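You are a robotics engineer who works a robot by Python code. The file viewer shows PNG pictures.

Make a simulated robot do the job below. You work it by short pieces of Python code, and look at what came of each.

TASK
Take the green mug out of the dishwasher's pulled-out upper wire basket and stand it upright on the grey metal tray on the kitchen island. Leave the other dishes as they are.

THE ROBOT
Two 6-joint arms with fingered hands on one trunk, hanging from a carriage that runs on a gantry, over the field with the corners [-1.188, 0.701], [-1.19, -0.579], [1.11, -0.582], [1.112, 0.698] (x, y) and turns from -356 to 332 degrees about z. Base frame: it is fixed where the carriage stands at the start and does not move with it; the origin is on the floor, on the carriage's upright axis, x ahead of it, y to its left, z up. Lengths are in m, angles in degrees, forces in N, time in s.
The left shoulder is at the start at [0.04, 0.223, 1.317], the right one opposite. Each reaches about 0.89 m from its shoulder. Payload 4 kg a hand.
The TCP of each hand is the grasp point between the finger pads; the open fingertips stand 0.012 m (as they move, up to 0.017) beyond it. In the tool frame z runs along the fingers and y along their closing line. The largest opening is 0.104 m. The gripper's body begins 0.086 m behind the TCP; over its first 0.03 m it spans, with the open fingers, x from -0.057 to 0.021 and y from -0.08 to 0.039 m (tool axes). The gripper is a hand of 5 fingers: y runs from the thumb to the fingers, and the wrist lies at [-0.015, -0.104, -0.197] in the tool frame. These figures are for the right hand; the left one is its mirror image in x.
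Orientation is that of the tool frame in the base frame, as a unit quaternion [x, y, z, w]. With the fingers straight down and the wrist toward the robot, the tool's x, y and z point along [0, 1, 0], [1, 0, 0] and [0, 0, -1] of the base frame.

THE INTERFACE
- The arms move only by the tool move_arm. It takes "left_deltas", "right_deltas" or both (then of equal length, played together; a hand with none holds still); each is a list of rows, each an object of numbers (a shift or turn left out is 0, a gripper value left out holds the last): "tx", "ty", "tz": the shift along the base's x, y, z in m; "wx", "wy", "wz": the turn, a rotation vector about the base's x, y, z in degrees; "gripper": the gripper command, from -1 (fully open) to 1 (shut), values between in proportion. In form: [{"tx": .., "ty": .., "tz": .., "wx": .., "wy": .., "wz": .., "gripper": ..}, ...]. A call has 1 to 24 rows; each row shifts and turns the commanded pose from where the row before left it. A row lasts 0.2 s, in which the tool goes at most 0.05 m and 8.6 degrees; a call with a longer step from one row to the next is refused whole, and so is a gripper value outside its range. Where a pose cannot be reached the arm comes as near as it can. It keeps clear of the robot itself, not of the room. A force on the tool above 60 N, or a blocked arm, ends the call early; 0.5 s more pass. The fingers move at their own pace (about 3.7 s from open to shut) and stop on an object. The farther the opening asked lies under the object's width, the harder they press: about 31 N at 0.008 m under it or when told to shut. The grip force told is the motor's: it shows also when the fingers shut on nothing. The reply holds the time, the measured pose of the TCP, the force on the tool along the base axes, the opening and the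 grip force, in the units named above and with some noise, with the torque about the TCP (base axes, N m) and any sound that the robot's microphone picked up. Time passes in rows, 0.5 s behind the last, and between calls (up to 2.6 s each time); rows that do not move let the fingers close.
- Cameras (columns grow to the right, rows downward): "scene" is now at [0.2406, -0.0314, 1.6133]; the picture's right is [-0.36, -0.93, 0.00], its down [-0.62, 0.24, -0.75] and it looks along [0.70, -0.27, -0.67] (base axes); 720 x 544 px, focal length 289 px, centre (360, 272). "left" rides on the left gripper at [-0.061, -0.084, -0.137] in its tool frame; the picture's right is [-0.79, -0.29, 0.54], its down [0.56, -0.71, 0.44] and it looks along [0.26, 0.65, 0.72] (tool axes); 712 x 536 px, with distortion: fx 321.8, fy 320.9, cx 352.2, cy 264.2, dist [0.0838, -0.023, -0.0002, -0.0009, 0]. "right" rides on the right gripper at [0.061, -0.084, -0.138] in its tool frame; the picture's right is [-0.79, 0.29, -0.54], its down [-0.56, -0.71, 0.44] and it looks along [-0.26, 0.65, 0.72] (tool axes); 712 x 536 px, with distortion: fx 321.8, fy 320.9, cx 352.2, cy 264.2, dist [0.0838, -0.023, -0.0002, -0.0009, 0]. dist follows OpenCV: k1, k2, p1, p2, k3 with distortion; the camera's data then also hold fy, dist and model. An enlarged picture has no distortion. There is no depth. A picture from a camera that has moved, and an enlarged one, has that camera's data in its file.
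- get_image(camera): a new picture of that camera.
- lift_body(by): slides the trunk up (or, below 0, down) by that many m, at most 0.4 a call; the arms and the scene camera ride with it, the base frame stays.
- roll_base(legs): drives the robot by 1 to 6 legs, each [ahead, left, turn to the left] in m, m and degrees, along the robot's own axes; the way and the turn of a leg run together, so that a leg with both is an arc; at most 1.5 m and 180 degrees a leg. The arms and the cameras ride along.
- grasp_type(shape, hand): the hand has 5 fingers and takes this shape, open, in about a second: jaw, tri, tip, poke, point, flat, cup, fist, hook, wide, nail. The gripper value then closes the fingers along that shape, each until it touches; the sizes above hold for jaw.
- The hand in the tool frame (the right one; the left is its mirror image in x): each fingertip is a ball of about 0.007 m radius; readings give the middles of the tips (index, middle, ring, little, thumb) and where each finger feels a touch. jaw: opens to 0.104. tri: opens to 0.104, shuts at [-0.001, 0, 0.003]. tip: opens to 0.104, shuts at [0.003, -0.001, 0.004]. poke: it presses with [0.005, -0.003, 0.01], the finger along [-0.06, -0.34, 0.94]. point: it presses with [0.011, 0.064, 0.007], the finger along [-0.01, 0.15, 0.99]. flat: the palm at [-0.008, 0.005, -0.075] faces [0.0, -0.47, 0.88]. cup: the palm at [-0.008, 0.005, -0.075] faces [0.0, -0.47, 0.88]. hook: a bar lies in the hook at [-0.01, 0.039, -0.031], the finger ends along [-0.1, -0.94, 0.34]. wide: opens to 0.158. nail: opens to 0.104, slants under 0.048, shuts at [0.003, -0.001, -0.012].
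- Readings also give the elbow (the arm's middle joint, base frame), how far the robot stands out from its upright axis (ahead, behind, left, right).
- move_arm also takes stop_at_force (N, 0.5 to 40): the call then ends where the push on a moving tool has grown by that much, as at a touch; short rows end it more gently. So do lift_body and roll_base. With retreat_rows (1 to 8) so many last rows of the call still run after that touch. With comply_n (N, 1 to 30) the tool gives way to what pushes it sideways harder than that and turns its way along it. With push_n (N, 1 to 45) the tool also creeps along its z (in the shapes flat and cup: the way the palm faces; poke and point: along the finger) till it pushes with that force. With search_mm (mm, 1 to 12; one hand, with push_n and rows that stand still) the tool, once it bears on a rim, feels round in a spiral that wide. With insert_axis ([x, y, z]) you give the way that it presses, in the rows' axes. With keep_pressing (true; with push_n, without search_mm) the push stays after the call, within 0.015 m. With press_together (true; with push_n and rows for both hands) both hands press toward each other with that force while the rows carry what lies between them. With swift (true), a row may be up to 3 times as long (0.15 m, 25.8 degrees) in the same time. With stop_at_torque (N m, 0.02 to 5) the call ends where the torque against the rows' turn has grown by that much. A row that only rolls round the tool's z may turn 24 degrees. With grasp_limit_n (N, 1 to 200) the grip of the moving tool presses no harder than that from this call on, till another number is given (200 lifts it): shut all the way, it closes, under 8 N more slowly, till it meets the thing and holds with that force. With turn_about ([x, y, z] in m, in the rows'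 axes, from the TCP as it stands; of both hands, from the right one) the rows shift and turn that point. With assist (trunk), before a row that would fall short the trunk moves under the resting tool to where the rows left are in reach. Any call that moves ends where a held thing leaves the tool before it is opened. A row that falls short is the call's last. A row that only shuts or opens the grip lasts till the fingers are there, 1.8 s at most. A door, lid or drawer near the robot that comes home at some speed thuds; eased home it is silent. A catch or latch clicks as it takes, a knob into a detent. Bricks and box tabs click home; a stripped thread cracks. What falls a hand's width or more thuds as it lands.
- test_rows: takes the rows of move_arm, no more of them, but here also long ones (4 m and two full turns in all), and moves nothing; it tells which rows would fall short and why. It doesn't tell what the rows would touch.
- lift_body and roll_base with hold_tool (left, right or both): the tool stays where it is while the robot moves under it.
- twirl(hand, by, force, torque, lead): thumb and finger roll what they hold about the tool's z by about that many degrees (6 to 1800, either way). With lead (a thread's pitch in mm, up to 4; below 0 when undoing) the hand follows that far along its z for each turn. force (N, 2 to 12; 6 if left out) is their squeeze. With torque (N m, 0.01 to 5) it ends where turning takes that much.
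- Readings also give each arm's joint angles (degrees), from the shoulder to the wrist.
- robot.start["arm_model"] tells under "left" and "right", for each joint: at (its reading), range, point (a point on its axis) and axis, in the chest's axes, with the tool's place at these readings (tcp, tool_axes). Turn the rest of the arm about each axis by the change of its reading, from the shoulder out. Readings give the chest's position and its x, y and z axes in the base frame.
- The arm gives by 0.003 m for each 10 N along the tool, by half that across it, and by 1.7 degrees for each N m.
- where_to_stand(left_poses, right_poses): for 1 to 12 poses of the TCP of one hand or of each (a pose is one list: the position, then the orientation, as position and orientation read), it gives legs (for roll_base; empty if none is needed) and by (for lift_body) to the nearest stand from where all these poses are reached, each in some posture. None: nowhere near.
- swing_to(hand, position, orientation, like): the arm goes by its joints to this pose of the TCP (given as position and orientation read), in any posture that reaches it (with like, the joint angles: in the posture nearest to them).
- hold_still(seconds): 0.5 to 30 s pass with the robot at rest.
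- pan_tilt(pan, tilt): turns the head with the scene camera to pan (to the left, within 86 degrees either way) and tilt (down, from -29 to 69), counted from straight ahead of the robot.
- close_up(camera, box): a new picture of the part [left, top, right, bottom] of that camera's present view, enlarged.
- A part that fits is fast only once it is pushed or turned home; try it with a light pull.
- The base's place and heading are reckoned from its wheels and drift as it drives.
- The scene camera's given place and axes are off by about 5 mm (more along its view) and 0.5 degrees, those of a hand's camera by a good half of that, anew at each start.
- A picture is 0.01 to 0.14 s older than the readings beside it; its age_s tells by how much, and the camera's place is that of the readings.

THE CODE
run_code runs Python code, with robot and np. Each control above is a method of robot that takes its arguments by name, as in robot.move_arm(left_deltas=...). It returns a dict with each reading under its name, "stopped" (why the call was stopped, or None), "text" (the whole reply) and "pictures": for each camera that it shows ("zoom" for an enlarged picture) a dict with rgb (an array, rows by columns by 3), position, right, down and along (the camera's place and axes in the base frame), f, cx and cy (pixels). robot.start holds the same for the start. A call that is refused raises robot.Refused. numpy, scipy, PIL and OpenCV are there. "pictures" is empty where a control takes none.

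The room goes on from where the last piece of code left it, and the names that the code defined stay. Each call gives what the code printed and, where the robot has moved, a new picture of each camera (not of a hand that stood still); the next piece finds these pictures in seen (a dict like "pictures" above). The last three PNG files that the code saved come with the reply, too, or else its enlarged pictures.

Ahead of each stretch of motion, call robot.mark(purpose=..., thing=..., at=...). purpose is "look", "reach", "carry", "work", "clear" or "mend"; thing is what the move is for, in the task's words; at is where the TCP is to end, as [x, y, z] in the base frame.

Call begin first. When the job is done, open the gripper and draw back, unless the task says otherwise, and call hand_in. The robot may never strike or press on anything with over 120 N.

Request:
begin()

```text
The code runs in /workdir/runs/start0.
t: 0.0
left_position: [0.6217, -0.0314, 0.744]
left_orientation: [0.708, 0.706, 0.0, 0.001]
left_force: [-0.6, -0.9, 0.3]
left_ft_torque: [0.0, 0.01, -0.07]
left_gripper_width: 0.1036
left_grip_force: 0.0
left_shape: jaw
left_fingertips: [[-0.0109, 0.0582, 0.0031], [0.0096, 0.0582, 0.0038], [0.0311, 0.0592, 0.0], [0.055, 0.0546, -0.0186], [0.0005, -0.0592, 0.0016]]
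left_joint angles: [36.5, -17.2, 0.0, 35.4, 151.8, 38.3, -157.5]
left_elbow: [0.2604, 0.1218, 1.0703]
right_position: [0.3459, -0.4053, 0.8331]
right_orientation: [0.707, 0.707, 0.0, 0.0]
right_force: [0.5, -0.3, -0.4]
right_ft_torque: [0.01, -0.02, 0.02]
right_gripper_width: 0.1037
right_grip_force: 0.0
right_shape: jaw
right_fingertips: [[0.012, 0.0587, 0.0031], [-0.0108, 0.0591, 0.0035], [-0.03, 0.0591, 0.0005], [-0.0549, 0.0553, -0.0183], [-0.0002, -0.0597, 0.0017]]
right_joint angles: [-32.3, 41.3, 0.0, 120.3, 18.4, -47.6, 26.7]
right_elbow: [-0.0748, -0.4492, 1.0819]
trunk travel left (down, up): [-0.57, 0.23]
robot x, y, heading: [0.0021, -0.0006, -0.1]
stands out: [0.698, 0.142, 0.292, 0.528]
chest position: [0.001, -0.0002, 1.3169]
chest axes: [[1.0, 0.0, 0.0], [0.0, 1.0, 0.0], [0.0, 0.0, 1.0]]
head pan, tilt: [-21.3, 41.7]
at 0 s; pictures: scene, right, left
```

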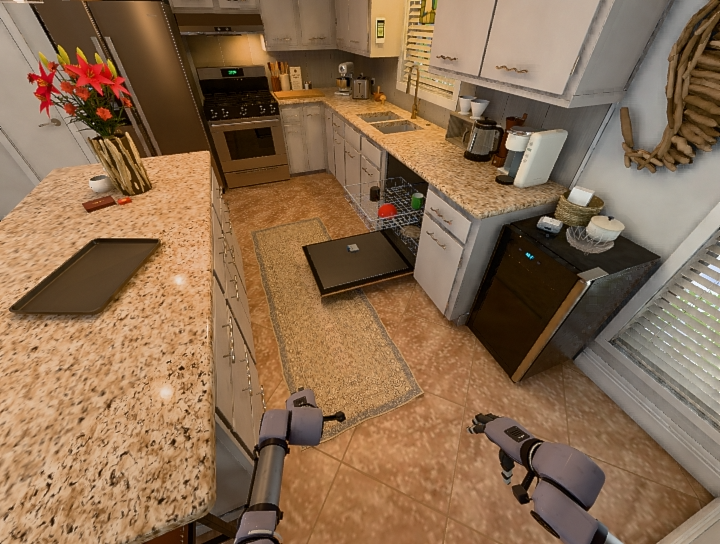

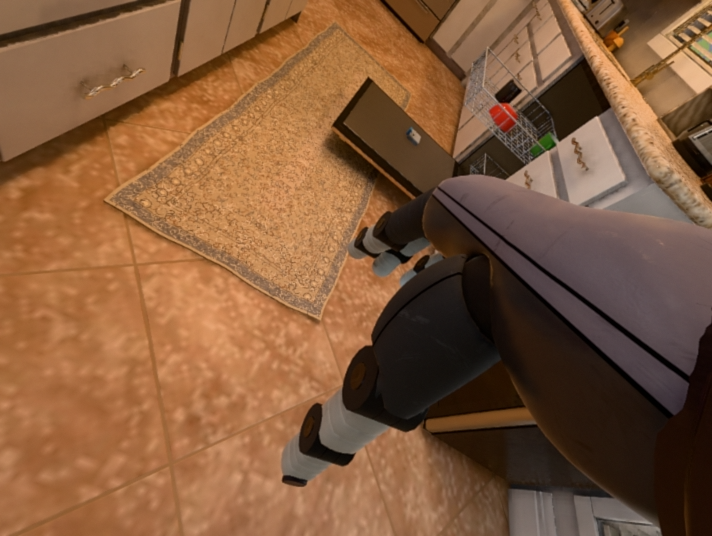

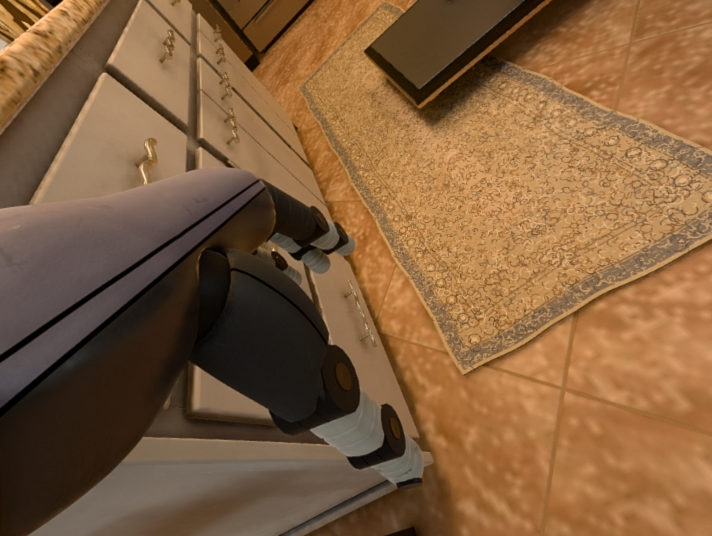

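```python
import numpy as np, json
from PIL import Image
s=robot.start
print(s.keys())
for k,v in s['pictures'].items():
    print(k,{a:b for a,b in v.items() if a!='rgb'})
print(s['arm_model'])
z=robot.close_up(camera='scene',box=[330,160,450,250])
print({a:b for a,b in z['pictures']['zoom'].items() if a!='rgb'})
Z0=z['pictures']['zoom']
z=robot.close_up(camera='scene',box=[0,180,240,360])
Z1=z['pictures']['zoom']
z=robot.close_up(camera='right',box=[440,40,600,190])
Z2=z['pictures']['zoom']
```

```text
dict_keys(['stopped', 'text', 't', 'left_position', 'left_orientation', 'left_force', 'left_ft_torque', 'left_gripper_width', 'left_grip_force', 'left_shape', 'left_fingertips', 'left_joint angles', 'left_elbow', 'right_position', 'right_orientation', 'right_force', 'right_ft_torque', 'right_gripper_width', 'right_grip_force', 'right_shape', 'right_fingertips', 'right_joint angles', 'right_elbow', 'trunk travel left (down, up)', 'robot x, y, heading', 'stands out', 'chest position', 'chest axes', 'head pan, tilt', 'pictures', 'arm_model'])
scene {'position': array([ 0.2406, -0.0314,  1.6133]), 'right': array([-0.3625, -0.932 ,  0.    ]), 'down': array([-0.62  ,  0.2411, -0.7467]), 'along': array([ 0.6959, -0.2706, -0.6652]), 'f': 288.7, 'cx': 360.0, 'cy': 272.0, 'age_s': 0.038}
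right {'position': array([ 0.2598, -0.3439,  0.9699]), 'right': array([ 0.2906, -0.788 ,  0.5428]), 'down': array([-0.7064, -0.5593, -0.4339]), 'along': array([ 0.6455, -0.2573, -0.7191]), 'f': 321.8, 'cx': 352.2, 'cy': 264.2, 'fy': 320.9, 'dist': array([ 0.0838, -0.023 , -0.0002, -0.0009,  0.    ]), 'model': 'radial', 'age_s': 0.036}
left {'position': array([ 0.5363, -0.0916,  0.8803]), 'right': array([-0.2912, -0.7891, -0.5409]), 'down': array([-0.7052,  0.5591, -0.436 ]), 'along': array([ 0.6465,  0.2546, -0.7193]), 'f': 321.8, 'cx': 352.2, 'cy': 264.2, 'fy': 320.9, 'dist': array([ 0.0838, -0.023 , -0.0002, -0.0009,  0.    ]), 'model': 'radial', 'age_s': 0.035}
{'left': {'at': [36.45, -17.16, 0.0, 35.41, 151.82, 38.29, -157.45], 'range': [[-66.0, 170.0], [-23.0, 147.0], [0.0, 0.0], [2.0, 144.0], [-164.0, 164.0], [-115.0, 115.0], [-172.0, 172.0]], 'point': [[0.04, 0.1524, 0.0], [0.04, 0.223, 0.0], [0.0986, 0.1925, -0.0793], [0.2597, 0.1215, -0.2465], [0.3416, 0.0925, -0.3025], [0.5174, -0.0157, -0.3762], [0.5505, -0.0158, -0.4201]], 'axis': [[0.0, -1.0, 0.0], [0.8044, 0.0, 0.5941], [0.0, 0.0, 0.0], [-0.1753, -0.9555, 0.2373], [-0.9287, 0.2404, 0.2822], [0.3088, 0.9229, 0.2299], [-0.6018, 0.0024, 0.7987]], 'slides': [False, False, False, False, False, False, False], 'tcp': [0.6217, -0.0312, -0.5734], 'tool_axes': [[0.0027, 1.0, -0.001], [1.0, -0.0027, 0.0], [0.0, -0.001, -1.0]]}, 'right': {'at': [-32.26, 41.29, 0.0, 120.26, 18.44, -47.64, 26.73], 'range': [[-66.0, 170.0], [-23.0, 147.0], [0.0, 0.0], [2.0, 144.0], [-164.0, 164.0], [-115.0, 115.0], [-172.0, 172.0]], 'point': [[0.04, -0.1523, 0.0], [0.04, -0.223, 0.0], [-0.0014, -0.2911, -0.0656], [-0.0724, -0.4501, -0.2348], [0.0221, -0.4345, -0.2735], [0.2405, -0.4205, -0.2861], [0.2736, -0.4205, -0.3301]], 'axis': [[0.0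, -1.0, 0.0], [-0.8456, 0.0, 0.5338], [0.0, 0.0, 0.0], [0.3522, -0.7514, 0.558], [0.9325, 0.3325, -0.1409], [0.3593, -0.8931, 0.2706], [0.6018, 0.0002, -0.7986]], 'slides': [False, False, False, False, False, False, False], 'tcp': [0.3449, -0.4055, -0.4834], 'tool_axes': [[-0.0001, 1.0, 0.0001], [1.0, 0.0001, 0.0], [0.0, 0.0001, -1.0]]}}
{'position': array([ 0.2406, -0.0314,  1.6133]), 'right': array([-0.3625, -0.932 ,  0.    ]), 'down': array([-0.62  ,  0.2411, -0.7467]), 'along': array([ 0.6959, -0.2706, -0.6652]), 'f': 1732.4, 'cx': 180.0, 'cy': 674.0, 'age_s': 0.038}
at 0 s; pictures: 002_zoom.png, 003_zoom.png, 004_zoom.png
```

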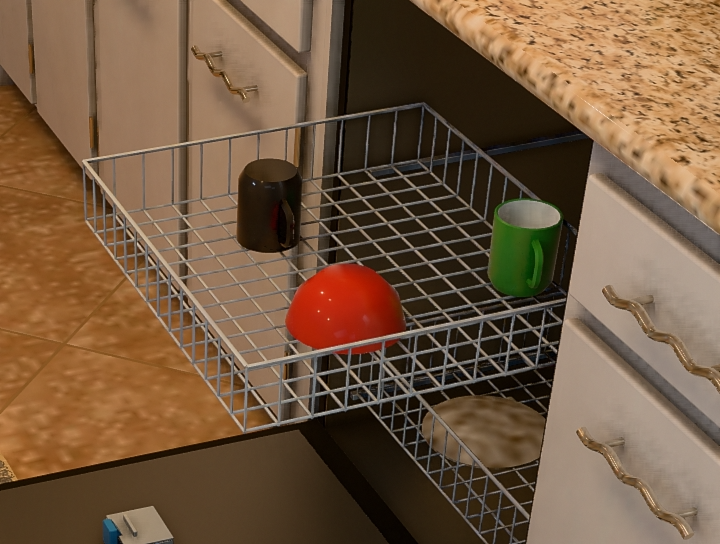

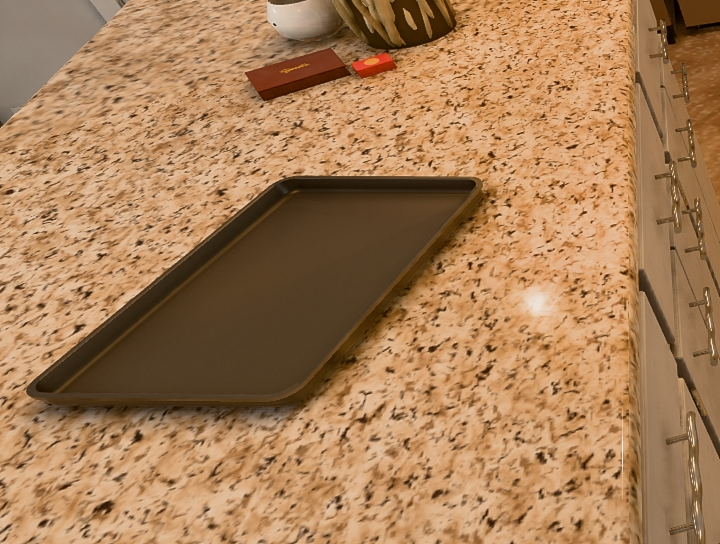

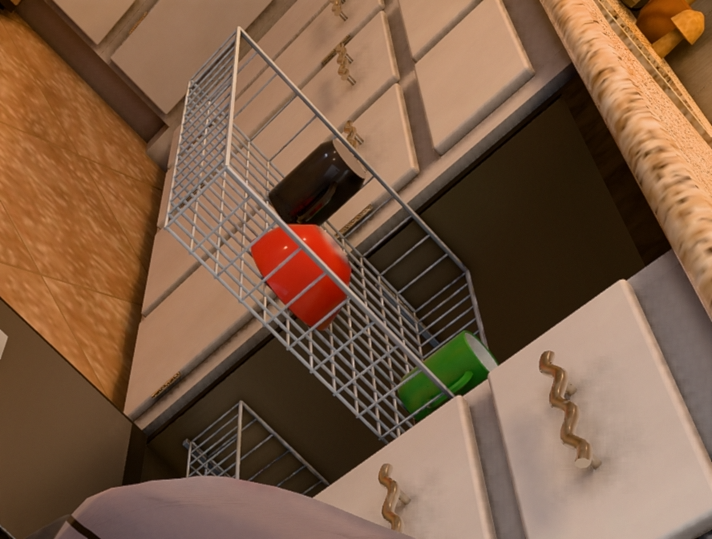

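```python
import cv2
from scipy.spatial.transform import Rotation as R
np.set_printoptions(precision=4,suppress=True)
def ray(p,u,v):
    if 'dist' in p and p.get('dist') is not None and np.any(p['dist']):
        K=np.array([[p['f'],0,p['cx']],[0,p.get('fy',p['f']),p['cy']],[0,0,1]])
        x,y=cv2.undistortPoints(np.array([[[u,v]]],float),K,np.array(p['dist'])).ravel()
    else:
        x=(u-p['cx'])/p['f']; y=(v-p['cy'])/p.get('fy',p['f'])
    d=x*np.array(p['right'])+y*np.array(p['down'])+np.array(p['along'])
    return np.array(p['position']),d/np.linalg.norm(d)
def onz(p,u,v,z):
    o,d=ray(p,u,v); return o+d*(z-o[2])/d[2]
def tri(*obs):
    A=np.zeros((3,3));b=np.zeros(3);rs=[]
    for p,u,v in obs:
        o,d=ray(p,u,v);M=np.eye(3)-np.outer(d,d);A+=M;b+=M@o;rs.append((o,M))
    x=np.linalg.solve(A,b)
    return x,[round(float(np.linalg.norm(M@(x-o))),4) for o,M in rs]
def proj(p,X):
    X=np.atleast_2d(X)-np.array(p['position'])
    x=X@np.array(p['right']);y=X@np.array(p['down']);z=X@np.array(p['along'])
    x=x/z;y=y/z
    if 'dist' in p and p.get('dist') is not None:
        k1,k2,p1,p2,k3=p['dist'];r2=x*x+y*y
        f=1+k1*r2+k2*r2*r2+k3*r2**3
        x,y=x*f+2*p1*x*y+p2*(r2+2*x*x), y*f+p1*(r2+2*y*y)+2*p2*x*y
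    return np.c_[p['cx']+p['f']*x,p['cy']+p.get('fy',p['f'])*y]
S0=s['pictures']['scene'];R0=s['pictures']['right'];L0=s['pictures']['left']
print({a:b for a,b in Z2.items() if a!='rgb'})
print('basket front far top',tri((Z0,84,161),(Z2,240,28)))
print('basket front near top',tri((Z0,246,368),(Z2,227,167)))
print('basket front near bot',tri((Z0,246,431),(Z2,166,225)))
print('basket back far top',tri((Z0,423,104),(Z2,468,271)))
print('green mug top',tri((Z0,529,214),(Z2,482,352)))
print('black mug top',tri((Z0,271,170),(Z2,349,158)))
print('bowl top',tri((Z0,345,270),(Z2,334,240)))
print('drawer corner',tri((Z0,592,174),(Z2,624,280)))
print('door corner',tri((Z0,566,319),(Z2,460,397)))
print('dw door corner',tri((S0,321,291),(R0,333,124),(L0,419,102)))
print('dw door corner far',tri((S0,302,246),(R0,369,77),(L0,364,50)))
print('rug corner',tri((S0,423,393),(R0,320,320)))
for uv in [(478,216),(565,192),(385,146),(330,104)]: print('counter',onz(S0,*uv,0.92))
for uv in [(210,151),(214,500),(150,540),(96,238),(160,239),(100,313),(10,310)]: print('island',onz(S0,*uv,0.92))
```

```text
{'position': array([ 0.2598, -0.3439,  0.9699]), 'right': array([ 0.2906, -0.788 ,  0.5428]), 'down': array([-0.7064, -0.5593, -0.4339]), 'along': array([ 0.6455, -0.2573, -0.7191]), 'f': 1193.5, 'cx': -243.3, 'cy': 803.8, 'age_s': 0.036}
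basket front far top (array([ 2.2755, -0.6915,  0.6102]), [0.0036, 0.0036])
basket front near top (array([ 1.7219, -0.6871,  0.6166]), [0.0034, 0.0034])
basket front near bot (array([ 1.7187, -0.6862,  0.5367]), [0.0016, 0.0016])
basket back far top (array([ 2.2739, -1.1871,  0.6098]), [0.0045, 0.0045])
green mug top (array([ 1.8966, -1.1309,  0.6316]), [0.0009, 0.0009])
black mug top (array([ 2.1325, -0.894 ,  0.6255]), [0.0025, 0.0025])
bowl top (array([ 1.9057, -0.8921,  0.5993]), [0.0021, 0.0021])
drawer corner (array([ 1.6517, -1.039 ,  0.809 ]), [0.0021, 0.0021])
door corner (array([ 1.6562, -1.0416,  0.6369]), [0.0034, 0.0034])
dw door corner (array([ 1.7225, -0.3081,  0.0982]), [0.0092, 0.0154, 0.0153])
dw door corner far (array([ 2.2763, -0.3012,  0.1388]), [0.0106, 0.012, 0.0148])
rug corner (array([ 0.8461, -0.6673, -0.0409]), [0.005, 0.005])
counter [ 1.1306 -0.9618  0.92  ]
counter [ 1.1639 -1.543   0.92  ]
counter [ 2.1513 -0.9642  0.92  ]
counter [ 3.5296 -0.9753  0.92  ]
island [2.4925 0.1902 0.92  ]
island [0.4558 0.1847 0.92  ]
island [0.4366 0.2907 0.92  ]
island [1.5622 0.6331 0.92  ]
island [1.4577 0.3841 0.92  ]
island [1.0805 0.5106 0.92  ]
island [1.1975 0.7777 0.92  ]
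at 0 s; pictures: none, as the robot has not moved
```

```python
AM=s['arm_model']
def fk(hand,q,full=False):
    m=AM[hand];Rm=np.eye(3);t=np.zeros(3);pts=[]
    for i in range(7):
        p=np.array(m['point'][i]);a=np.array(m['axis'][i])
        pts.append(Rm@p+t)
        if np.linalg.norm(a)<0.5: continue
        Ri=R.from_rotvec(a/np.linalg.norm(a)*np.radians(q[i]-m['at'][i])).as_matrix()
        t=t+Rm@(p-Ri@p);Rm=Rm@Ri
    P=Rm@np.array(m['tcp'])+t
    T=Rm@np.array(m['tool_axes']).T
    return (P,T,np.array(pts)) if full else (P,T)
from scipy.optimize import least_squares
IDX=[0,1,3,4,5,6]
def ik(hand,P,T,q0):
    rg=np.array(AM[hand]['range'])[IDX]
    def f(x):
        q=np.zeros(7);q[IDX]=x
        p,t=fk(hand,q)
        return np.r_[(p-P),0.3*R.from_matrix(t@T.T).as_rotvec()]
    x0=np.clip(np.array(q0,float)[IDX],rg[:,0]+.01,rg[:,1]-.01)
    r=least_squares(f,x0,bounds=(rg[:,0],rg[:,1]),x_scale=50,max_nfev=60)
    q=np.zeros(7);q[IDX]=r.x
    return q,np.linalg.norm(r.fun)
def Rz(a): return R.from_euler('z',a,degrees=True).as_matrix()
def toolL(head,pitch,roll=0):
    h,p=np.radians([head,pitch])
    z=np.array([np.cos(h)*np.cos(p),np.sin(h)*np.cos(p),-np.sin(p)])
    y=np.array([-np.sin(h),np.cos(h),0]);x=np.cross(y,z)
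    return np.c_[x,y,z]@Rz(roll)
M=np.array([1.897,-1.131,0.605])
for hd,pt in [(-57,35),(-45,35),(-70,35),(-57,45)]:
    T=toolL(hd,pt)
    r=robot.where_to_stand(left_poses=[list(M)+list(R.from_matrix(T).as_quat())])
    print(hd,pt,r['text'])
z=robot.close_up(camera='scene',box=[395,180,443,216]);Z3=z['pictures']['zoom']
z=robot.close_up(camera='scene',box=[400,160,700,390]);Z4=z['pictures']['zoom']
z=robot.close_up(camera='scene',box=[200,340,640,544]);Z5=z['pictures']['zoom']
```

```text
-57 35 legs: [[1.1102, -0.5785, 0.0], [0.0, 0.0, -90.0]]
by: -0.5
-45 35 legs: [[1.1102, -0.5785, 0.0], [0.0, 0.0, -90.0]]
by: -0.5
-70 35 legs: [[1.1102, -0.5785, 0.0], [0.0, 0.0, -90.0]]
by: -0.5
-57 45 legs: [[1.1102, -0.5785, 0.0], [0.0, 0.0, -90.0]]
by: -0.5
at 0 s; pictures: scene, 009_zoom.png, 010_zoom.png, 011_zoom.png
```

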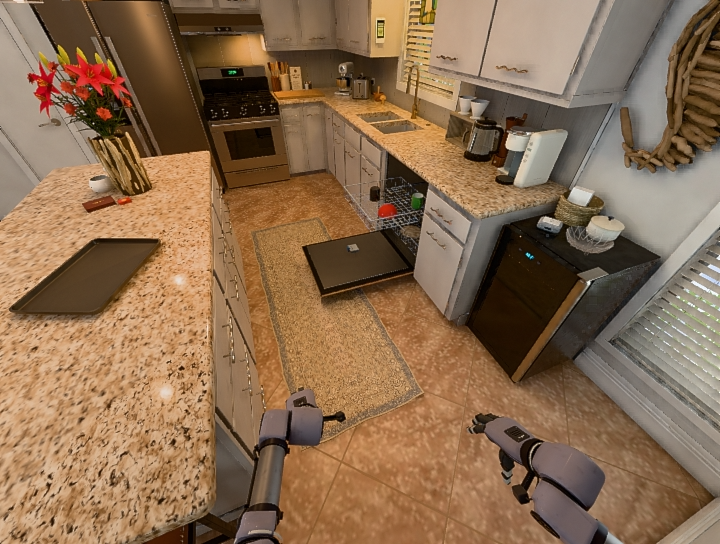

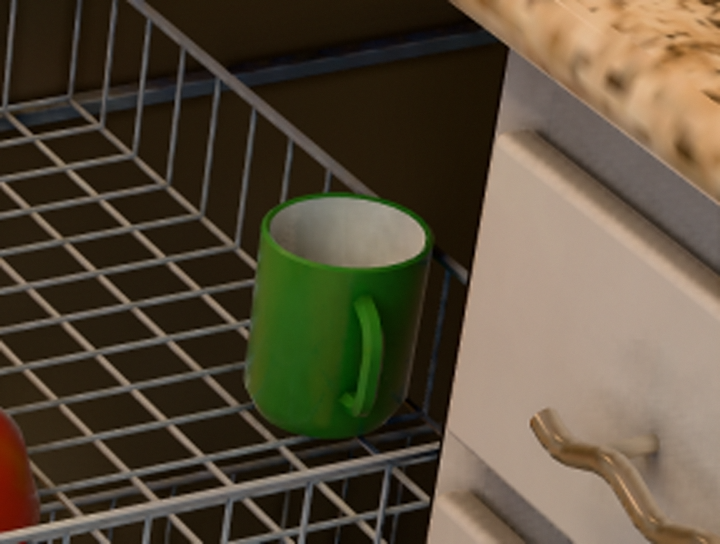

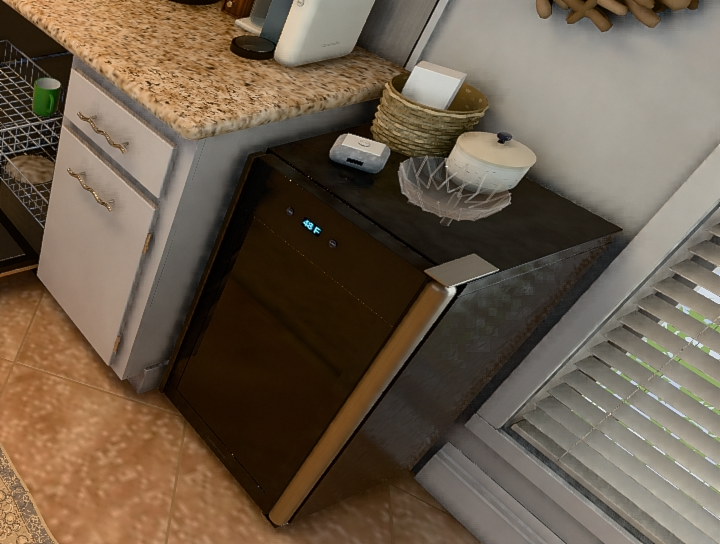

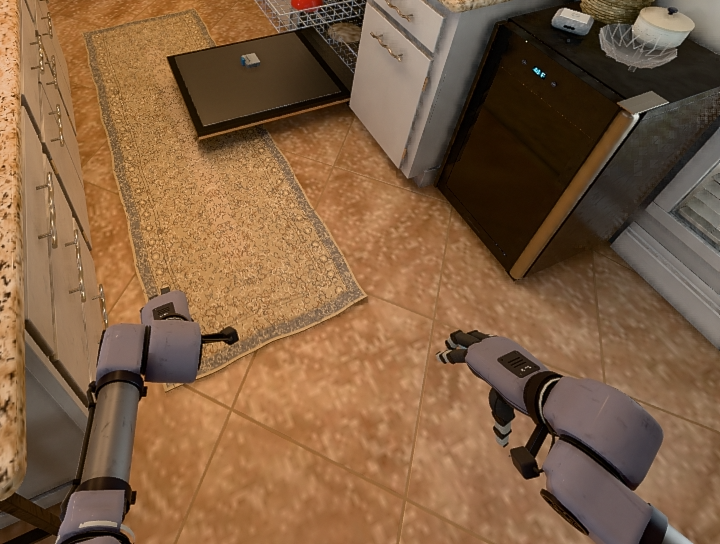

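```python
for uv in [(275,527),(165,392)]: print('cooler foot',onz(Z4,*uv,0.0))
print('cab foot',onz(Z4,138,393,0.0))
def chest(bx,by,hd,cz): return np.array([bx,by,cz]),Rz(hd)
def ikw(hand,P,T,st,q0):
    c,C=chest(*st)
    q,e=ik(hand,C.T@(P-c),C.T@T,q0)
    p,t,pts=fk(hand,q,True)
    return q,e,pts@C.T+c
qL=s['left_joint angles']
T=toolL(-57,35)
for hd in [-40,-55,-70,-90]:
  for cz in [0.85,0.92,1.0,1.08]:
    for q0 in [[60,40,0,40,150,30,-100],[60,40,0,40,-30,-30,60],[60,40,0,40,90,30,-40],[60,40,0,40,-90,30,100]]:
        q,e,pts=ikw('left',M,T,(1.10,-0.57,hd,cz),q0)
        if e<1e-3: print(hd,cz,q.round(0),'elbow',pts[3].round(3),'wrist',pts[5].round(3))
```

```text
cooler foot [ 0.6889 -1.1762 -0.    ]
cooler foot [ 1.1343 -1.1808  0.    ]
cab foot [ 1.16   -1.1047  0.    ]
-70 0.85 [ 69.  21.   0.  23. 141.  46. -59.] elbow [ 1.547 -0.779  0.763] wrist [ 1.717 -1.045  0.706]
-70 0.85 [ 76.  21.   0.  10. 134.  41. -53.] elbow [ 1.547 -0.789  0.8  ] wrist [ 1.717 -1.045  0.706]
-90 0.85 [ 35.  41.   0.  53. -22. -60. 133.] elbow [ 1.548 -0.785  0.654] wrist [ 1.717 -1.045  0.706]
-90 0.85 [ 35.  41.   0.  53. -22. -60. 133.] elbow [ 1.548 -0.785  0.654] wrist [ 1.717 -1.045  0.706]
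-90 0.92 [ 35.  37.   0.  41. -30. -50. 142.] elbow [ 1.532 -0.792  0.714] wrist [ 1.717 -1.045  0.706]
-90 0.92 [ 35.  37.   0.  41. -30. -50. 142.] elbow [ 1.532 -0.792  0.714] wrist [ 1.717 -1.045  0.706]
-90 1.0 [ 41.  43.   0.  31. 154.  42. -42.] elbow [ 1.557 -0.797  0.828] wrist [ 1.717 -1.045  0.706]
-90 1.0 [ 48.  35.   0.   3. -62. -30. 172.] elbow [ 1.518 -0.841  0.834] wrist [ 1.717 -1.045  0.706]
-90 1.0 [ 41.  43.   0.  31. 154.  42. -42.] elbow [ 1.557 -0.797  0.828] wrist [ 1.717 -1.045  0.706]
-90 1.0 [ 48.  35.   0.   3. -62. -30. 172.] elbow [ 1.518 -0.841  0.834] wrist [ 1.717 -1.045  0.706]
at 0 s; pictures: none, as the robot has not moved
```

```python
ST=(1.10,-0.57,-90,0.917)
for hd in [-70,-80,-90]:
  for pt in [35,45,55]:
    q,e,pts=ikw('left',M+[0,0,0.005],toolL(hd,pt),ST,[41,43,0,40,154,42,-42])
    print(hd,pt,q.round(0),round(e,4),'elbow',pts[3].round(3),'wrist',pts[5].round(3))
PRE=np.array([1.87,-0.93,0.78]);TP=toolL(-78,45)
q,e,pts=ikw('left',PRE,TP,ST,[41,43,0,40,154,42,-42]);print('pre',q.round(0),e,pts[3],pts[5])
qPRE=q
# ready pose in the start stand
c,C=chest(*ST);Prel=C.T@(PRE-c);Trel=C.T@TP
P1=Prel+np.array(s['chest position']);print(P1,R.from_matrix(Trel).as_quat())
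for a in np.linspace(0,1,11):
    qq=np.array(qL)*(1-a)+q*a
    p,t,pts=fk('left',qq,True);print(round(a,1),(p+[0,0,1.317]).round(3),(pts[3]+[0,0,1.317]).round(3),(pts[5]+[0,0,1.317]).round(3))
# counter top edge and opening top
def ony(p,u,v,y):
    o,d=ray(p,u,v); return o+d*(y-o[1])/d[1]
def onx(p,u,v,x):
    o,d=ray(p,u,v); return o+d*(x-o[0])/d[0]
print('opening top far', ony(Z2,560,92,-1.06), ony(Z2,575,72,-1.06))
for y in [-1.0,-1.02,-1.04]: print(y,'counter lower',ony(Z2,640,195,y),'upper',ony(Z2,660,110,y),'scene silhouette',ony(Z0,500,72,y))
for y in [0.17,0.19,0.21]: print(y,'island lower',ony(L0,60,75,y),'upper',ony(L0,30,30,y),'scene',ony(S0,213,300,y))
```

```text
-70 35 [ 35.  48.   0.  45. 164.  42. -54.] 0.0441 elbow [ 1.581 -0.766  0.748] wrist [ 1.73  -1.038  0.679]
-70 45 [ 68.  48.   0.   2. 164.  29. -82.] 0.0357 elbow [ 1.58  -0.834  0.861] wrist [ 1.771 -1.055  0.734]
-70 55 [ 72.  48.   0.   2. 164.  39. -90.] 0.0202 elbow [ 1.579 -0.838  0.875] wrist [ 1.771 -1.066  0.762]
-80 35 [ 33.  49.   0.  41. 164.  28. -54.] 0.0678 elbow [ 1.585 -0.756  0.745] wrist [ 1.745 -1.015  0.654]
-80 45 [ 67.  48.   0.   2. 164.  23. -86.] 0.0541 elbow [ 1.578 -0.835  0.855] wrist [ 1.768 -1.053  0.722]
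-80 55 [ 72.  48.   0.   2. 164.  35. -97.] 0.0408 elbow [ 1.578 -0.839  0.872] wrist [ 1.767 -1.067  0.757]
-90 35 [ 19.  54.   0.  50. 164.  17. -45.] 0.0867 elbow [ 1.603 -0.704  0.737] wrist [ 1.759 -0.958  0.628]
-90 45 [ 65.  47.   0.   2. 164.  17. -89.] 0.0841 elbow [ 1.576 -0.834  0.846] wrist [ 1.764 -1.049  0.704]
-90 55 [  71.   47.    0.    2.  164.   31. -102.] 0.0718 elbow [ 1.576 -0.841  0.869] wrist [ 1.763 -1.07   0.751]
pre [  5.  82.   0.  86.  35. -77. 121.] 0.12020231791349499 [ 1.6638 -0.6445  0.8723] [ 1.7564 -0.9436  0.9385]
[0.361  0.7698 1.1799] [-0.0966  0.9188  0.04    0.3806]
0.0 [ 0.622 -0.032  0.744] [0.26  0.121 1.071] [ 0.518 -0.016  0.941]
0.1 [0.682 0.11  0.743] [0.253 0.179 1.049] [0.526 0.096 0.902]
0.2 [0.713 0.238 0.771] [0.239 0.239 1.035] [0.52  0.213 0.882]
0.3 [0.716 0.34  0.813] [0.22  0.298 1.032] [0.504 0.327 0.883]
0.4 [0.697 0.418 0.856] [0.197 0.355 1.039] [0.48  0.435 0.906]
0.5 [0.662 0.483 0.892] [0.172 0.408 1.056] [0.452 0.528 0.952]
0.6 [0.62  0.544 0.924] [0.146 0.455 1.084] [0.425 0.603 1.016]
0.7 [0.575 0.61  0.96 ] [0.122 0.495 1.121] [0.401 0.654 1.094]
0.8 [0.531 0.679 1.01 ] [0.102 0.527 1.166] [0.385 0.68  1.179]
0.9 [0.492 0.745 1.083] [0.085 0.55  1.217] [0.375 0.68  1.263]
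1.0 [0.457 0.797 1.186] [0.075 0.564 1.272] [0.374 0.656 1.338]
opening top far [ 2.2505 -1.06    0.8201] [ 2.2726 -1.06    0.8425]
-1.0 counter lower [ 1.7026 -1.      0.8564] upper [ 1.8438 -1.      0.9003] scene silhouette [ 1.7939 -1.      0.8669]
-1.02 counter lower [ 1.7466 -1.02    0.8529] upper [ 1.8921 -1.02    0.8982] scene silhouette [ 1.826  -1.02    0.8515]
-1.04 counter lower [ 1.7906 -1.04    0.8495] upper [ 1.9403 -1.04    0.8961] scene silhouette [ 1.8581 -1.04    0.8361]
0.17 island lower [1.0807 0.17   0.8733] upper [1.1357 0.17   0.9152] scene [0.9673 0.17   0.9598]
0.19 island lower [1.1224 0.19   0.8728] upper [1.1815 0.19   0.9179] scene [1.0395 0.19   0.8949]
0.21 island lower [1.164  0.21   0.8722] upper [1.2273 0.21   0.9206] scene [1.1117 0.21   0.8301]
at 0 s; pictures: none, as the robot has not moved
```

```python
rng=np.random.default_rng(0)
def allik(hand,P,T,st,seeds=None):
    out=[]
    seeds=seeds or [[35,40,0,45,-20,-50,130],[35,40,0,45,20,-50,90],[40,40,0,40,150,40,-40],[40,40,0,40,-150,40,-100],[40,40,0,40,90,30,0],[40,40,0,40,-90,-30,160]]
    for q0 in seeds:
        q,e,pts=ikw(hand,P,T,st,q0)
        if e<1e-3 and not any(np.abs(q-o[0]).max()<2 for o in out): out.append((q,pts))
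    return out
for bh,cz in [(-90,0.917),(-90,0.85),(-105,0.917),(-80,0.917)]:
  for hd in [-70,-80,-90]:
    for pt in [35,45,55]:
      for q,pts in allik('left',M+[0,0,0.005],toolL(hd,pt),(1.105,-0.575,bh,cz)):
        print(bh,cz,'|',hd,pt,q.round(0),'elbow',pts[3].round(3),'wrist',pts[5].round(3))
```

```text
-90 0.917 | -70 35 [ 24.  43.   0.  54. -14. -44. 131.] elbow [ 1.564 -0.746  0.701] wrist [ 1.741 -1.007  0.711]
-90 0.917 | -70 45 [ 31.  43.   0.  52.  -8. -53. 116.] elbow [ 1.561 -0.772  0.716] wrist [ 1.748 -1.026  0.739]
-90 0.917 | -70 55 [ 41.  41.   0.  44.  -8. -59. 104.] elbow [ 1.553 -0.808  0.74 ] wrist [ 1.756 -1.049  0.763]
-90 0.917 | -80 35 [ 20.  47.   0.  56.  -3. -36. 121.] elbow [ 1.58  -0.725  0.708] wrist [ 1.765 -0.982  0.711]
-90 0.917 | -80 35 [  21.   60.    0.   53. -161.   34.  -73.] elbow [ 1.625 -0.705  0.766] wrist [ 1.765 -0.982  0.711]
-90 0.917 | -80 45 [ 27.  46.   0.  55.   3. -47. 106.] elbow [ 1.577 -0.749  0.719] wrist [ 1.768 -1.001  0.739]
-90 0.917 | -80 45 [  28.   59.    0.   49. -159.   43.  -86.] elbow [ 1.622 -0.725  0.772] wrist [ 1.768 -1.001  0.739]
-90 0.917 | -80 55 [ 36.  44.   0.  49.   2. -55.  94.] elbow [ 1.568 -0.785  0.736] wrist [ 1.773 -1.026  0.763]
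-90 0.917 | -80 55 [  37.   56.    0.   44. -163.   52.  -97.] elbow [ 1.614 -0.754  0.782] wrist [ 1.772 -1.026  0.763]
-90 0.917 | -90 35 [ 18.  50.   0.  56.  14. -28. 106.] elbow [ 1.593 -0.713  0.719] wrist [ 1.793 -0.961  0.711]
-90 0.917 | -90 35 [  20.   60.    0.   43. -132.   22. -105.] elbow [ 1.627 -0.702  0.768] wrist [ 1.793 -0.961  0.711]
-90 0.917 | -90 45 [ 25.  50.   0.  56.  16. -40.  93.] elbow [ 1.591 -0.735  0.728] wrist [ 1.793 -0.981  0.739]
-90 0.917 | -90 45 [  27.   60.    0.   43. -140.   34. -108.] elbow [ 1.626 -0.719  0.777] wrist [ 1.793 -0.981  0.739]
-90 0.917 | -90 55 [ 34.  47.   0.  51.  14. -50.  82.] elbow [ 1.581 -0.769  0.74 ] wrist [ 1.793 -1.006  0.763]
-90 0.917 | -90 55 [  35.   58.    0.   40. -149.   44. -114.] elbow [ 1.62  -0.745  0.786] wrist [ 1.793 -1.006  0.763]
-90 0.85 | -70 35 [ 25.  48.   0.  64.  -7. -54. 125.] elbow [ 1.583 -0.739  0.653] wrist [ 1.741 -1.007  0.711]
-90 0.85 | -70 45 [ 33.  46.   0.  60.  -4. -62. 111.] elbow [ 1.576 -0.77   0.666] wrist [ 1.748 -1.026  0.739]
-90 0.85 | -70 55 [ 43.  43.   0.  51.  -6. -68.  99.] elbow [ 1.565 -0.808  0.689] wrist [ 1.756 -1.049  0.763]
-90 0.85 | -80 35 [ 20.  53.   0.  66.   5. -45. 118.] elbow [ 1.602 -0.713  0.664] wrist [ 1.765 -0.982  0.711]
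-90 0.85 | -80 35 [  21.   66.    0.   60. -155.   41.  -73.] elbow [ 1.642 -0.693  0.728] wrist [ 1.765 -0.982  0.711]
-90 0.85 | -80 45 [ 28.  51.   0.  63.   8. -56. 104.] elbow [ 1.594 -0.744  0.672] wrist [ 1.768 -1.001  0.739]
-90 0.85 | -80 45 [  29.   63.    0.   56. -155.   51.  -87.] elbow [ 1.635 -0.717  0.73 ] wrist [ 1.768 -1.001  0.739]
-90 0.85 | -80 55 [ 39.  47.   0.  56.   5. -64.  91.] elbow [ 1.581 -0.784  0.687] wrist [ 1.773 -1.026  0.763]
-90 0.85 | -80 55 [  40.   60.    0.   50. -161.   61.  -99.] elbow [ 1.625 -0.749  0.735] wrist [ 1.772 -1.026  0.763]
-90 0.85 | -90 35 [ 17.  57.   0.  66.  19. -37. 107.] elbow [ 1.616 -0.697  0.679] wrist [ 1.793 -0.961  0.711]
-90 0.85 | -90 35 [  19.   67.    0.   52. -134.   30.  -96.] elbow [ 1.645 -0.686  0.733] wrist [ 1.793 -0.961  0.711]
-90 0.85 | -90 45 [ 25.  55.   0.  64.  21. -49.  93.] elbow [ 1.609 -0.726  0.683] wrist [ 1.793 -0.981  0.739]
-90 0.85 | -90 45 [  27.   65.    0.   50. -139.   42. -105.] elbow [ 1.641 -0.708  0.736] wrist [ 1.793 -0.981  0.739]
-90 0.85 | -90 55 [ 36.  51.   0.  58.  16. -59.  81.] elbow [ 1.596 -0.766  0.692] wrist [ 1.793 -1.006  0.763]
-90 0.85 | -90 55 [  38.   62.    0.   47. -148.   53. -113.] elbow [ 1.632 -0.737  0.74 ] wrist [ 1.793 -1.006  0.763]
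-105 0.917 | -70 35 [ -44.   96.    0.   59. -150.   35.   -1.] elbow [ 1.628 -0.806  0.923] wrist [ 1.741 -1.007  0.71 ]
-105 0.917 | -70 45 [ -34.   93.    0.   54. -133.   37.  -34.] elbow [ 1.633 -0.793  0.913] wrist [ 1.748 -1.026  0.739]
-105 0.917 | -70 55 [-18.  77.   0.  65.  31. -55. 139.] elbow [ 1.632 -0.762  0.833] wrist [ 1.756 -1.049  0.763]
-105 0.917 | -70 55 [  -9.   83.    0.   48. -134.   49.  -64.] elbow [ 1.634 -0.782  0.869] wrist [ 1.756 -1.049  0.763]
-80 0.917 | -70 35 [ 43.  29.   0.  39. -28. -37. 125.] elbow [ 1.533 -0.772  0.716] wrist [ 1.741 -1.007  0.711]
-80 0.917 | -70 45 [ 50.  28.   0.  34. -24. -44. 112.] elbow [ 1.533 -0.796  0.743] wrist [ 1.748 -1.026  0.739]
-80 0.917 | -70 55 [ 63.  26.   0.  16. -28. -46. 106.] elbow [ 1.533 -0.832  0.802] wrist [ 1.756 -1.049  0.763]
-80 0.917 | -80 35 [ 40.  31.   0.  43. -12. -32. 108.] elbow [ 1.545 -0.755  0.713] wrist [ 1.765 -0.981  0.711]
-80 0.917 | -80 45 [ 47.  31.   0.  39. -10. -41.  97.] elbow [ 1.545 -0.778  0.736] wrist [ 1.768 -1.001  0.739]
-80 0.917 | -80 55 [ 57.  29.   0.  27. -14. -45.  89.] elbow [ 1.542 -0.811  0.777] wrist [ 1.773 -1.026  0.763]
-80 0.917 | -90 35 [ 40.  34.   0.  44.   9. -29.  85.] elbow [ 1.559 -0.746  0.721] wrist [ 1.793 -0.961  0.711]
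-80 0.917 | -90 35 [  42.   45.    0.   32. -139.   22. -123.] elbow [ 1.602 -0.717  0.755] wrist [ 1.793 -0.961  0.711]
-80 0.917 | -90 45 [ 46.  33.   0.  40.   6. -38.  79.] elbow [ 1.558 -0.768  0.74 ] wrist [ 1.793 -0.981  0.739]
-80 0.917 | -90 45 [  47.   44.    0.   32. -153.   33. -120.] elbow [ 1.603 -0.733  0.773] wrist [ 1.793 -0.981  0.739]
-80 0.917 | -90 55 [ 55.  31.   0.  30.  -0. -43.  73.] elbow [ 1.553 -0.799  0.774] wrist [ 1.793 -1.006  0.763]
-80 0.917 | -90 55 [  56.   42.    0.   26. -164.   41. -122.] elbow [ 1.6   -0.759  0.8  ] wrist [ 1.793 -1.006  0.763]
at 0 s; pictures: none, as the robot has not moved
```

```python
robot.mark(purpose='reach',thing='green mug',at=[1.86,-0.88,0.80])
r=robot.roll_base(legs=[[0.56,0.0,-65]])
print(r['text'])
r=robot.pan_tilt(pan=58,tilt=37)
print(r['robot x, y, heading'],r['head pan, tilt'])
```

```text
t: 3.5
left_position: [0.679, -0.8588, 0.7437]
left_orientation: [0.976, 0.216, -0.001, 0.001]
left_force: [-0.2, 0.4, 0.6]
left_ft_torque: [0.0, -0.02, 0.0]
left_gripper_width: 0.1039
left_grip_force: 0.0
left_shape: jaw
left_fingertips: [[-0.0109, 0.0582, 0.0031], [0.0096, 0.0582, 0.0038], [0.0311, 0.0592, 0.0], [0.055, 0.0546, -0.0186], [0.0005, -0.0592, 0.0016]]
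left_joint angles: [36.4, -17.2, 0.0, 35.4, 151.8, 38.3, -157.4]
left_elbow: [0.6629, -0.467, 1.0693]
right_position: [0.2232, -0.7643, 0.833]
right_orientation: [0.976, 0.218, 0.0, 0.0]
right_force: [0.0, -0.6, 1.3]
right_ft_torque: [0.02, -0.01, -0.02]
right_gripper_width: 0.1037
right_grip_force: 0.0
right_shape: jaw
right_fingertips: [[0.012, 0.0587, 0.0031], [-0.0108, 0.0591, 0.0035], [-0.03, 0.0591, 0.0005], [-0.0549, 0.0553, -0.0183], [-0.0002, -0.0597, 0.0017]]
right_joint angles: [-32.3, 41.3, 0.0, 120.3, 18.4, -47.6, 26.7]
right_elbow: [0.0068, -0.4061, 1.0816]
trunk travel left (down, up): [-0.57, 0.23]
robot x, y, heading: [0.4432, -0.2824, -64.9]
stands out: [0.698, 0.142, 0.292, 0.528]
chest position: [0.4438, -0.2822, 1.3169]
chest axes: [[0.424, -0.9057, 0.0001], [0.9057, 0.424, 0.0], [-0.0001, 0.0001, 1.0]]
head pan, tilt: [-21.3, 41.7]
cut short: leg 1
[0.4434, -0.2826, -64.9] [58.1, 37.1]
at 5 s; pictures: scene, right, left
```

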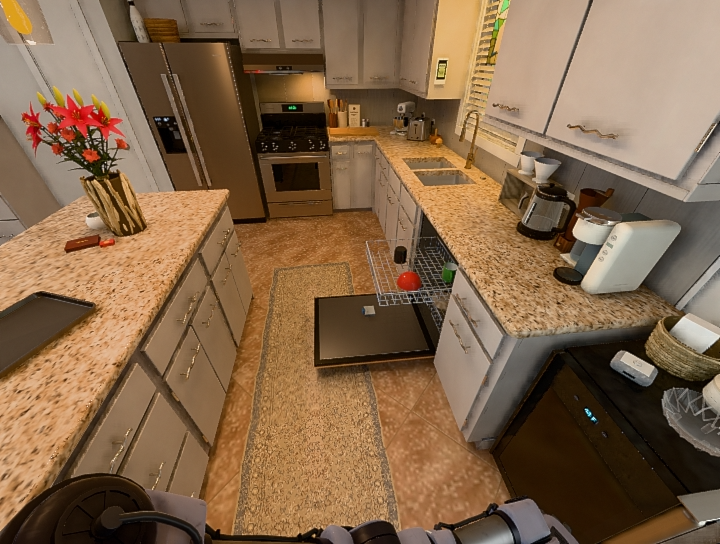

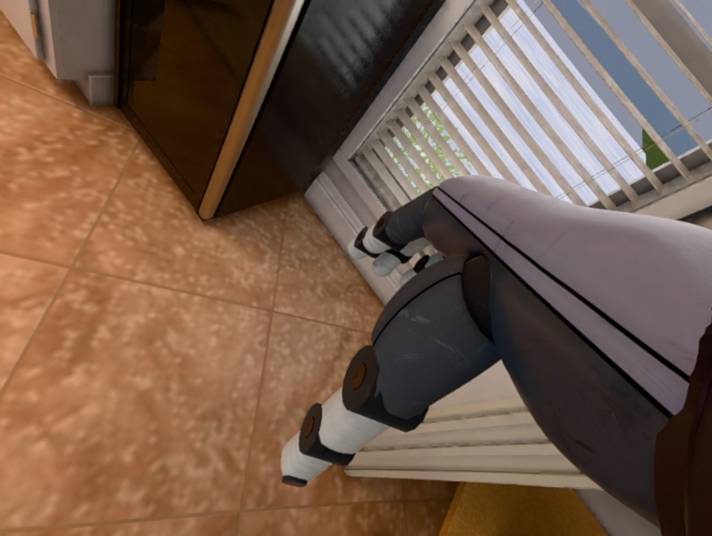

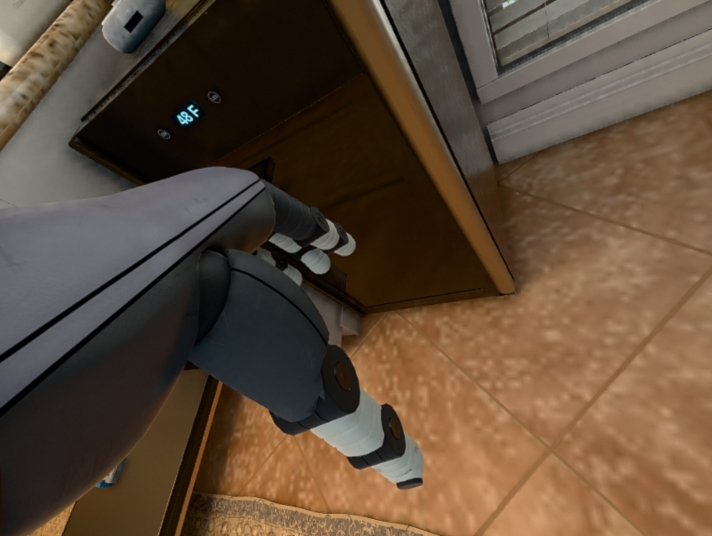

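```python
S1=seen['scene'];R1=seen['right'];L1=seen['left']
print({a:b for a,b in S1.items() if a!='rgb'})
Y0=robot.close_up(camera='scene',box=[355,225,475,315])['pictures']['zoom']
Y1=robot.close_up(camera='scene',box=[0,215,200,365])['pictures']['zoom']
Y2=robot.close_up(camera='scene',box=[400,250,700,476])['pictures']['zoom']
```

```text
{'position': array([ 0.6006, -0.4375,  1.6204]), 'right': array([-0.1193, -0.9929,  0.    ]), 'down': array([-0.5987,  0.0719, -0.7977]), 'along': array([ 0.792 , -0.0951, -0.603 ]), 'f': 288.7, 'cx': 360.0, 'cy': 272.0, 'age_s': 0.027}
at 5 s; pictures: 016_zoom.png, 017_zoom.png, 018_zoom.png
```

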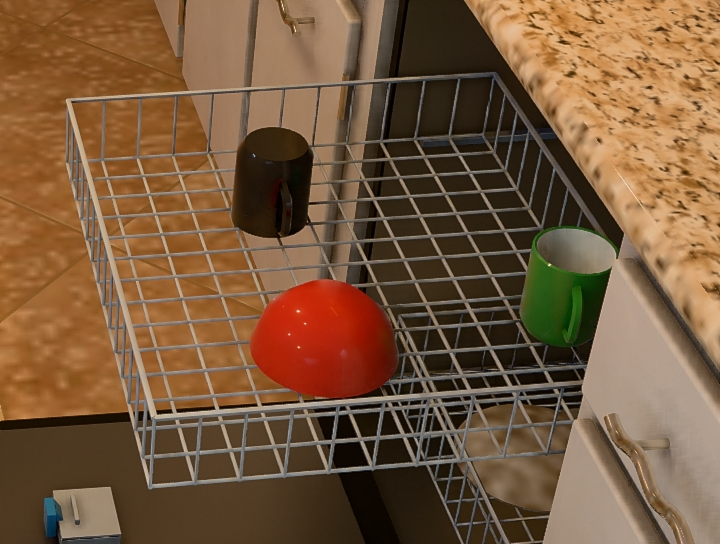

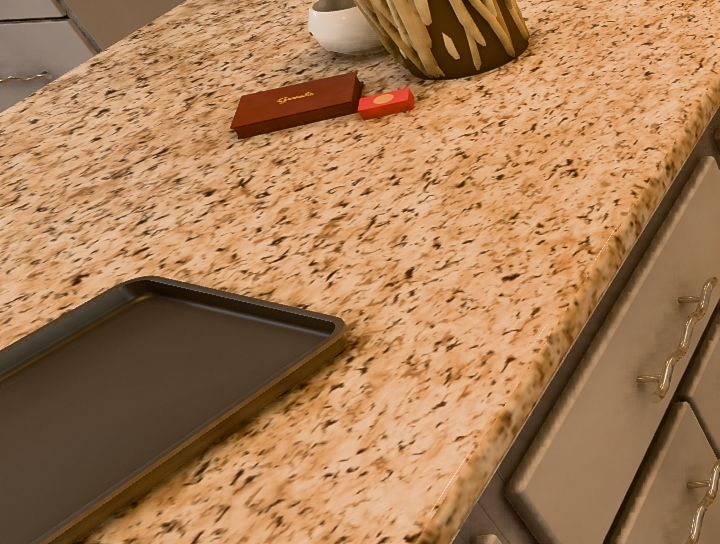

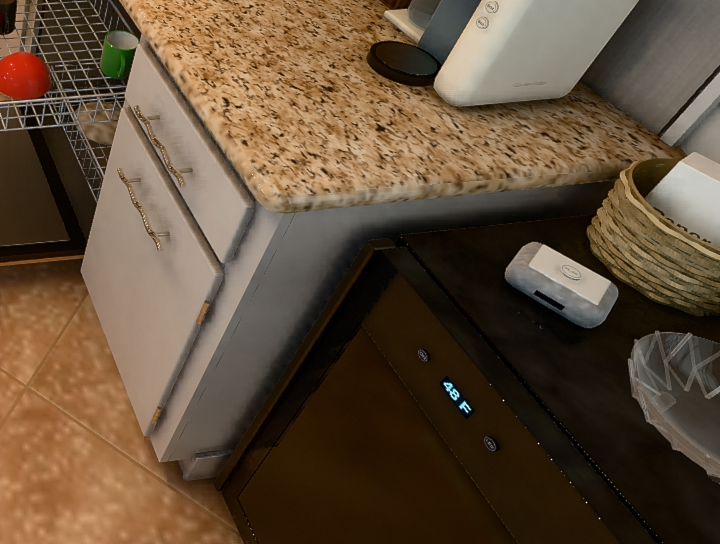

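```python
print('basket front far top',tri((Z0,84,161),(Y0,68,101)))
print('basket front near top',tri((Z0,246,368),(Y0,154,418)))
print('basket front near bot',tri((Z0,246,431),(Y0,150,487)))
print('basket back far top',tri((Z0,423,104),(Y0,495,75)))
print('green mug top',tri((Z0,529,214),(Y0,575,251)))
print('black mug top',tri((Z0,271,170),(Y0,276,144)))
print('drawer corner',tri((Z0,592,174),(Y0,618,259)))
print('counter corner',tri((Z4,188,132),(Y2,275,203)))
print('cooler 48',tri((Z4,312,227),(Y2,456,396)),tri((Z4,312,227),(Y2,456,396),(L1,189,114)))
print('cooler foot',tri((Z4,277,527),(R1,205,219),(L1,507,294)))
print('tray far left',tri((Z1,287,177),(Y1,140,277)))
print('tray far right',tri((Z1,481,180),(Y1,344,322)))
print('box',tri((Z1,264,99),(Y1,239,137)),tri((Z1,361,77),(Y1,364,119)))
ST=(1.105,-0.575,-83,0.917)
for PRE in [[1.85,-0.90,0.80],[1.83,-0.86,0.80],[1.85,-0.95,0.72],[1.86,-1.03,0.65],[1.87,-1.11,0.62]]:
    q,e,pts=ikw('left',np.array(PRE),toolL(-75,45),ST,[35,40,0,60,0,-60,100]);print(PRE,q.round(0),round(e,4),pts[3],pts[5])
```

```text
basket front far top (array([ 2.2326, -0.6751,  0.6288]), [0.0012, 0.0012])
basket front near top (array([ 1.7051, -0.6774,  0.6256]), [0.0011, 0.0011])
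basket front near bot (array([ 1.697 , -0.6758,  0.5512]), [0.0008, 0.0008])
basket back far top (array([ 2.2425, -1.1664,  0.6224]), [0.002, 0.002])
green mug top (array([ 1.8753, -1.1169,  0.6431]), [0.0011, 0.0011])
black mug top (array([ 2.0996, -0.8772,  0.641 ]), [0.0009, 0.0009])
drawer corner (array([ 1.6322, -1.0241,  0.8188]), [0.0012, 0.0012])
counter corner (array([ 1.1767, -1.0151,  0.882 ]), [0.0071, 0.0071])
cooler 48 (array([ 0.9474, -1.1701,  0.7602]), [0.0012, 0.0012]) (array([ 0.9416, -1.1632,  0.7695]), [0.0041, 0.0013, 0.0045])
cooler foot (array([ 0.6965, -1.1896, -0.0125]), [0.0058, 0.0028, 0.0053])
tray far left (array([1.5153, 0.6111, 0.9424]), [0.0009, 0.0009])
tray far right (array([1.4226, 0.3718, 0.9391]), [0.0009, 0.0009])
box (array([1.8168, 0.7225, 0.9213]), [0.001, 0.001]) (array([1.847 , 0.598 , 0.9192]), [0.0012, 0.0012])
[1.85, -0.9, 0.8] [  6.  79.   0. 104.  30. -87. 128.] 0.0886 [ 1.6713 -0.5834  0.8567] [ 1.7044 -0.8878  0.9479]
[1.83, -0.86, 0.8] [  8.  77.   0. 110.  27. -98. 130.] 0.1212 [ 1.6694 -0.5861  0.8468] [ 1.6679 -0.8875  0.9522]
[1.85, -0.95, 0.72] [-12.  79.   0. 102.  21. -70. 143.] 0.041 [ 1.6688 -0.5628  0.8481] [ 1.7048 -0.8794  0.843 ]
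[1.86, -1.03, 0.65] [ 11.  50.   0.  86.   4. -65. 118.] 0.0 [ 1.6031 -0.6263  0.7074] [ 1.7204 -0.912   0.7788]
[1.87, -1.11, 0.62] [ 32.  35.   0.  61.  -9. -55. 107.] 0.0 [ 1.55   -0.7383  0.6963] [ 1.7304 -0.992   0.7488]
at 5 s; pictures: none, as the robot has not moved
```

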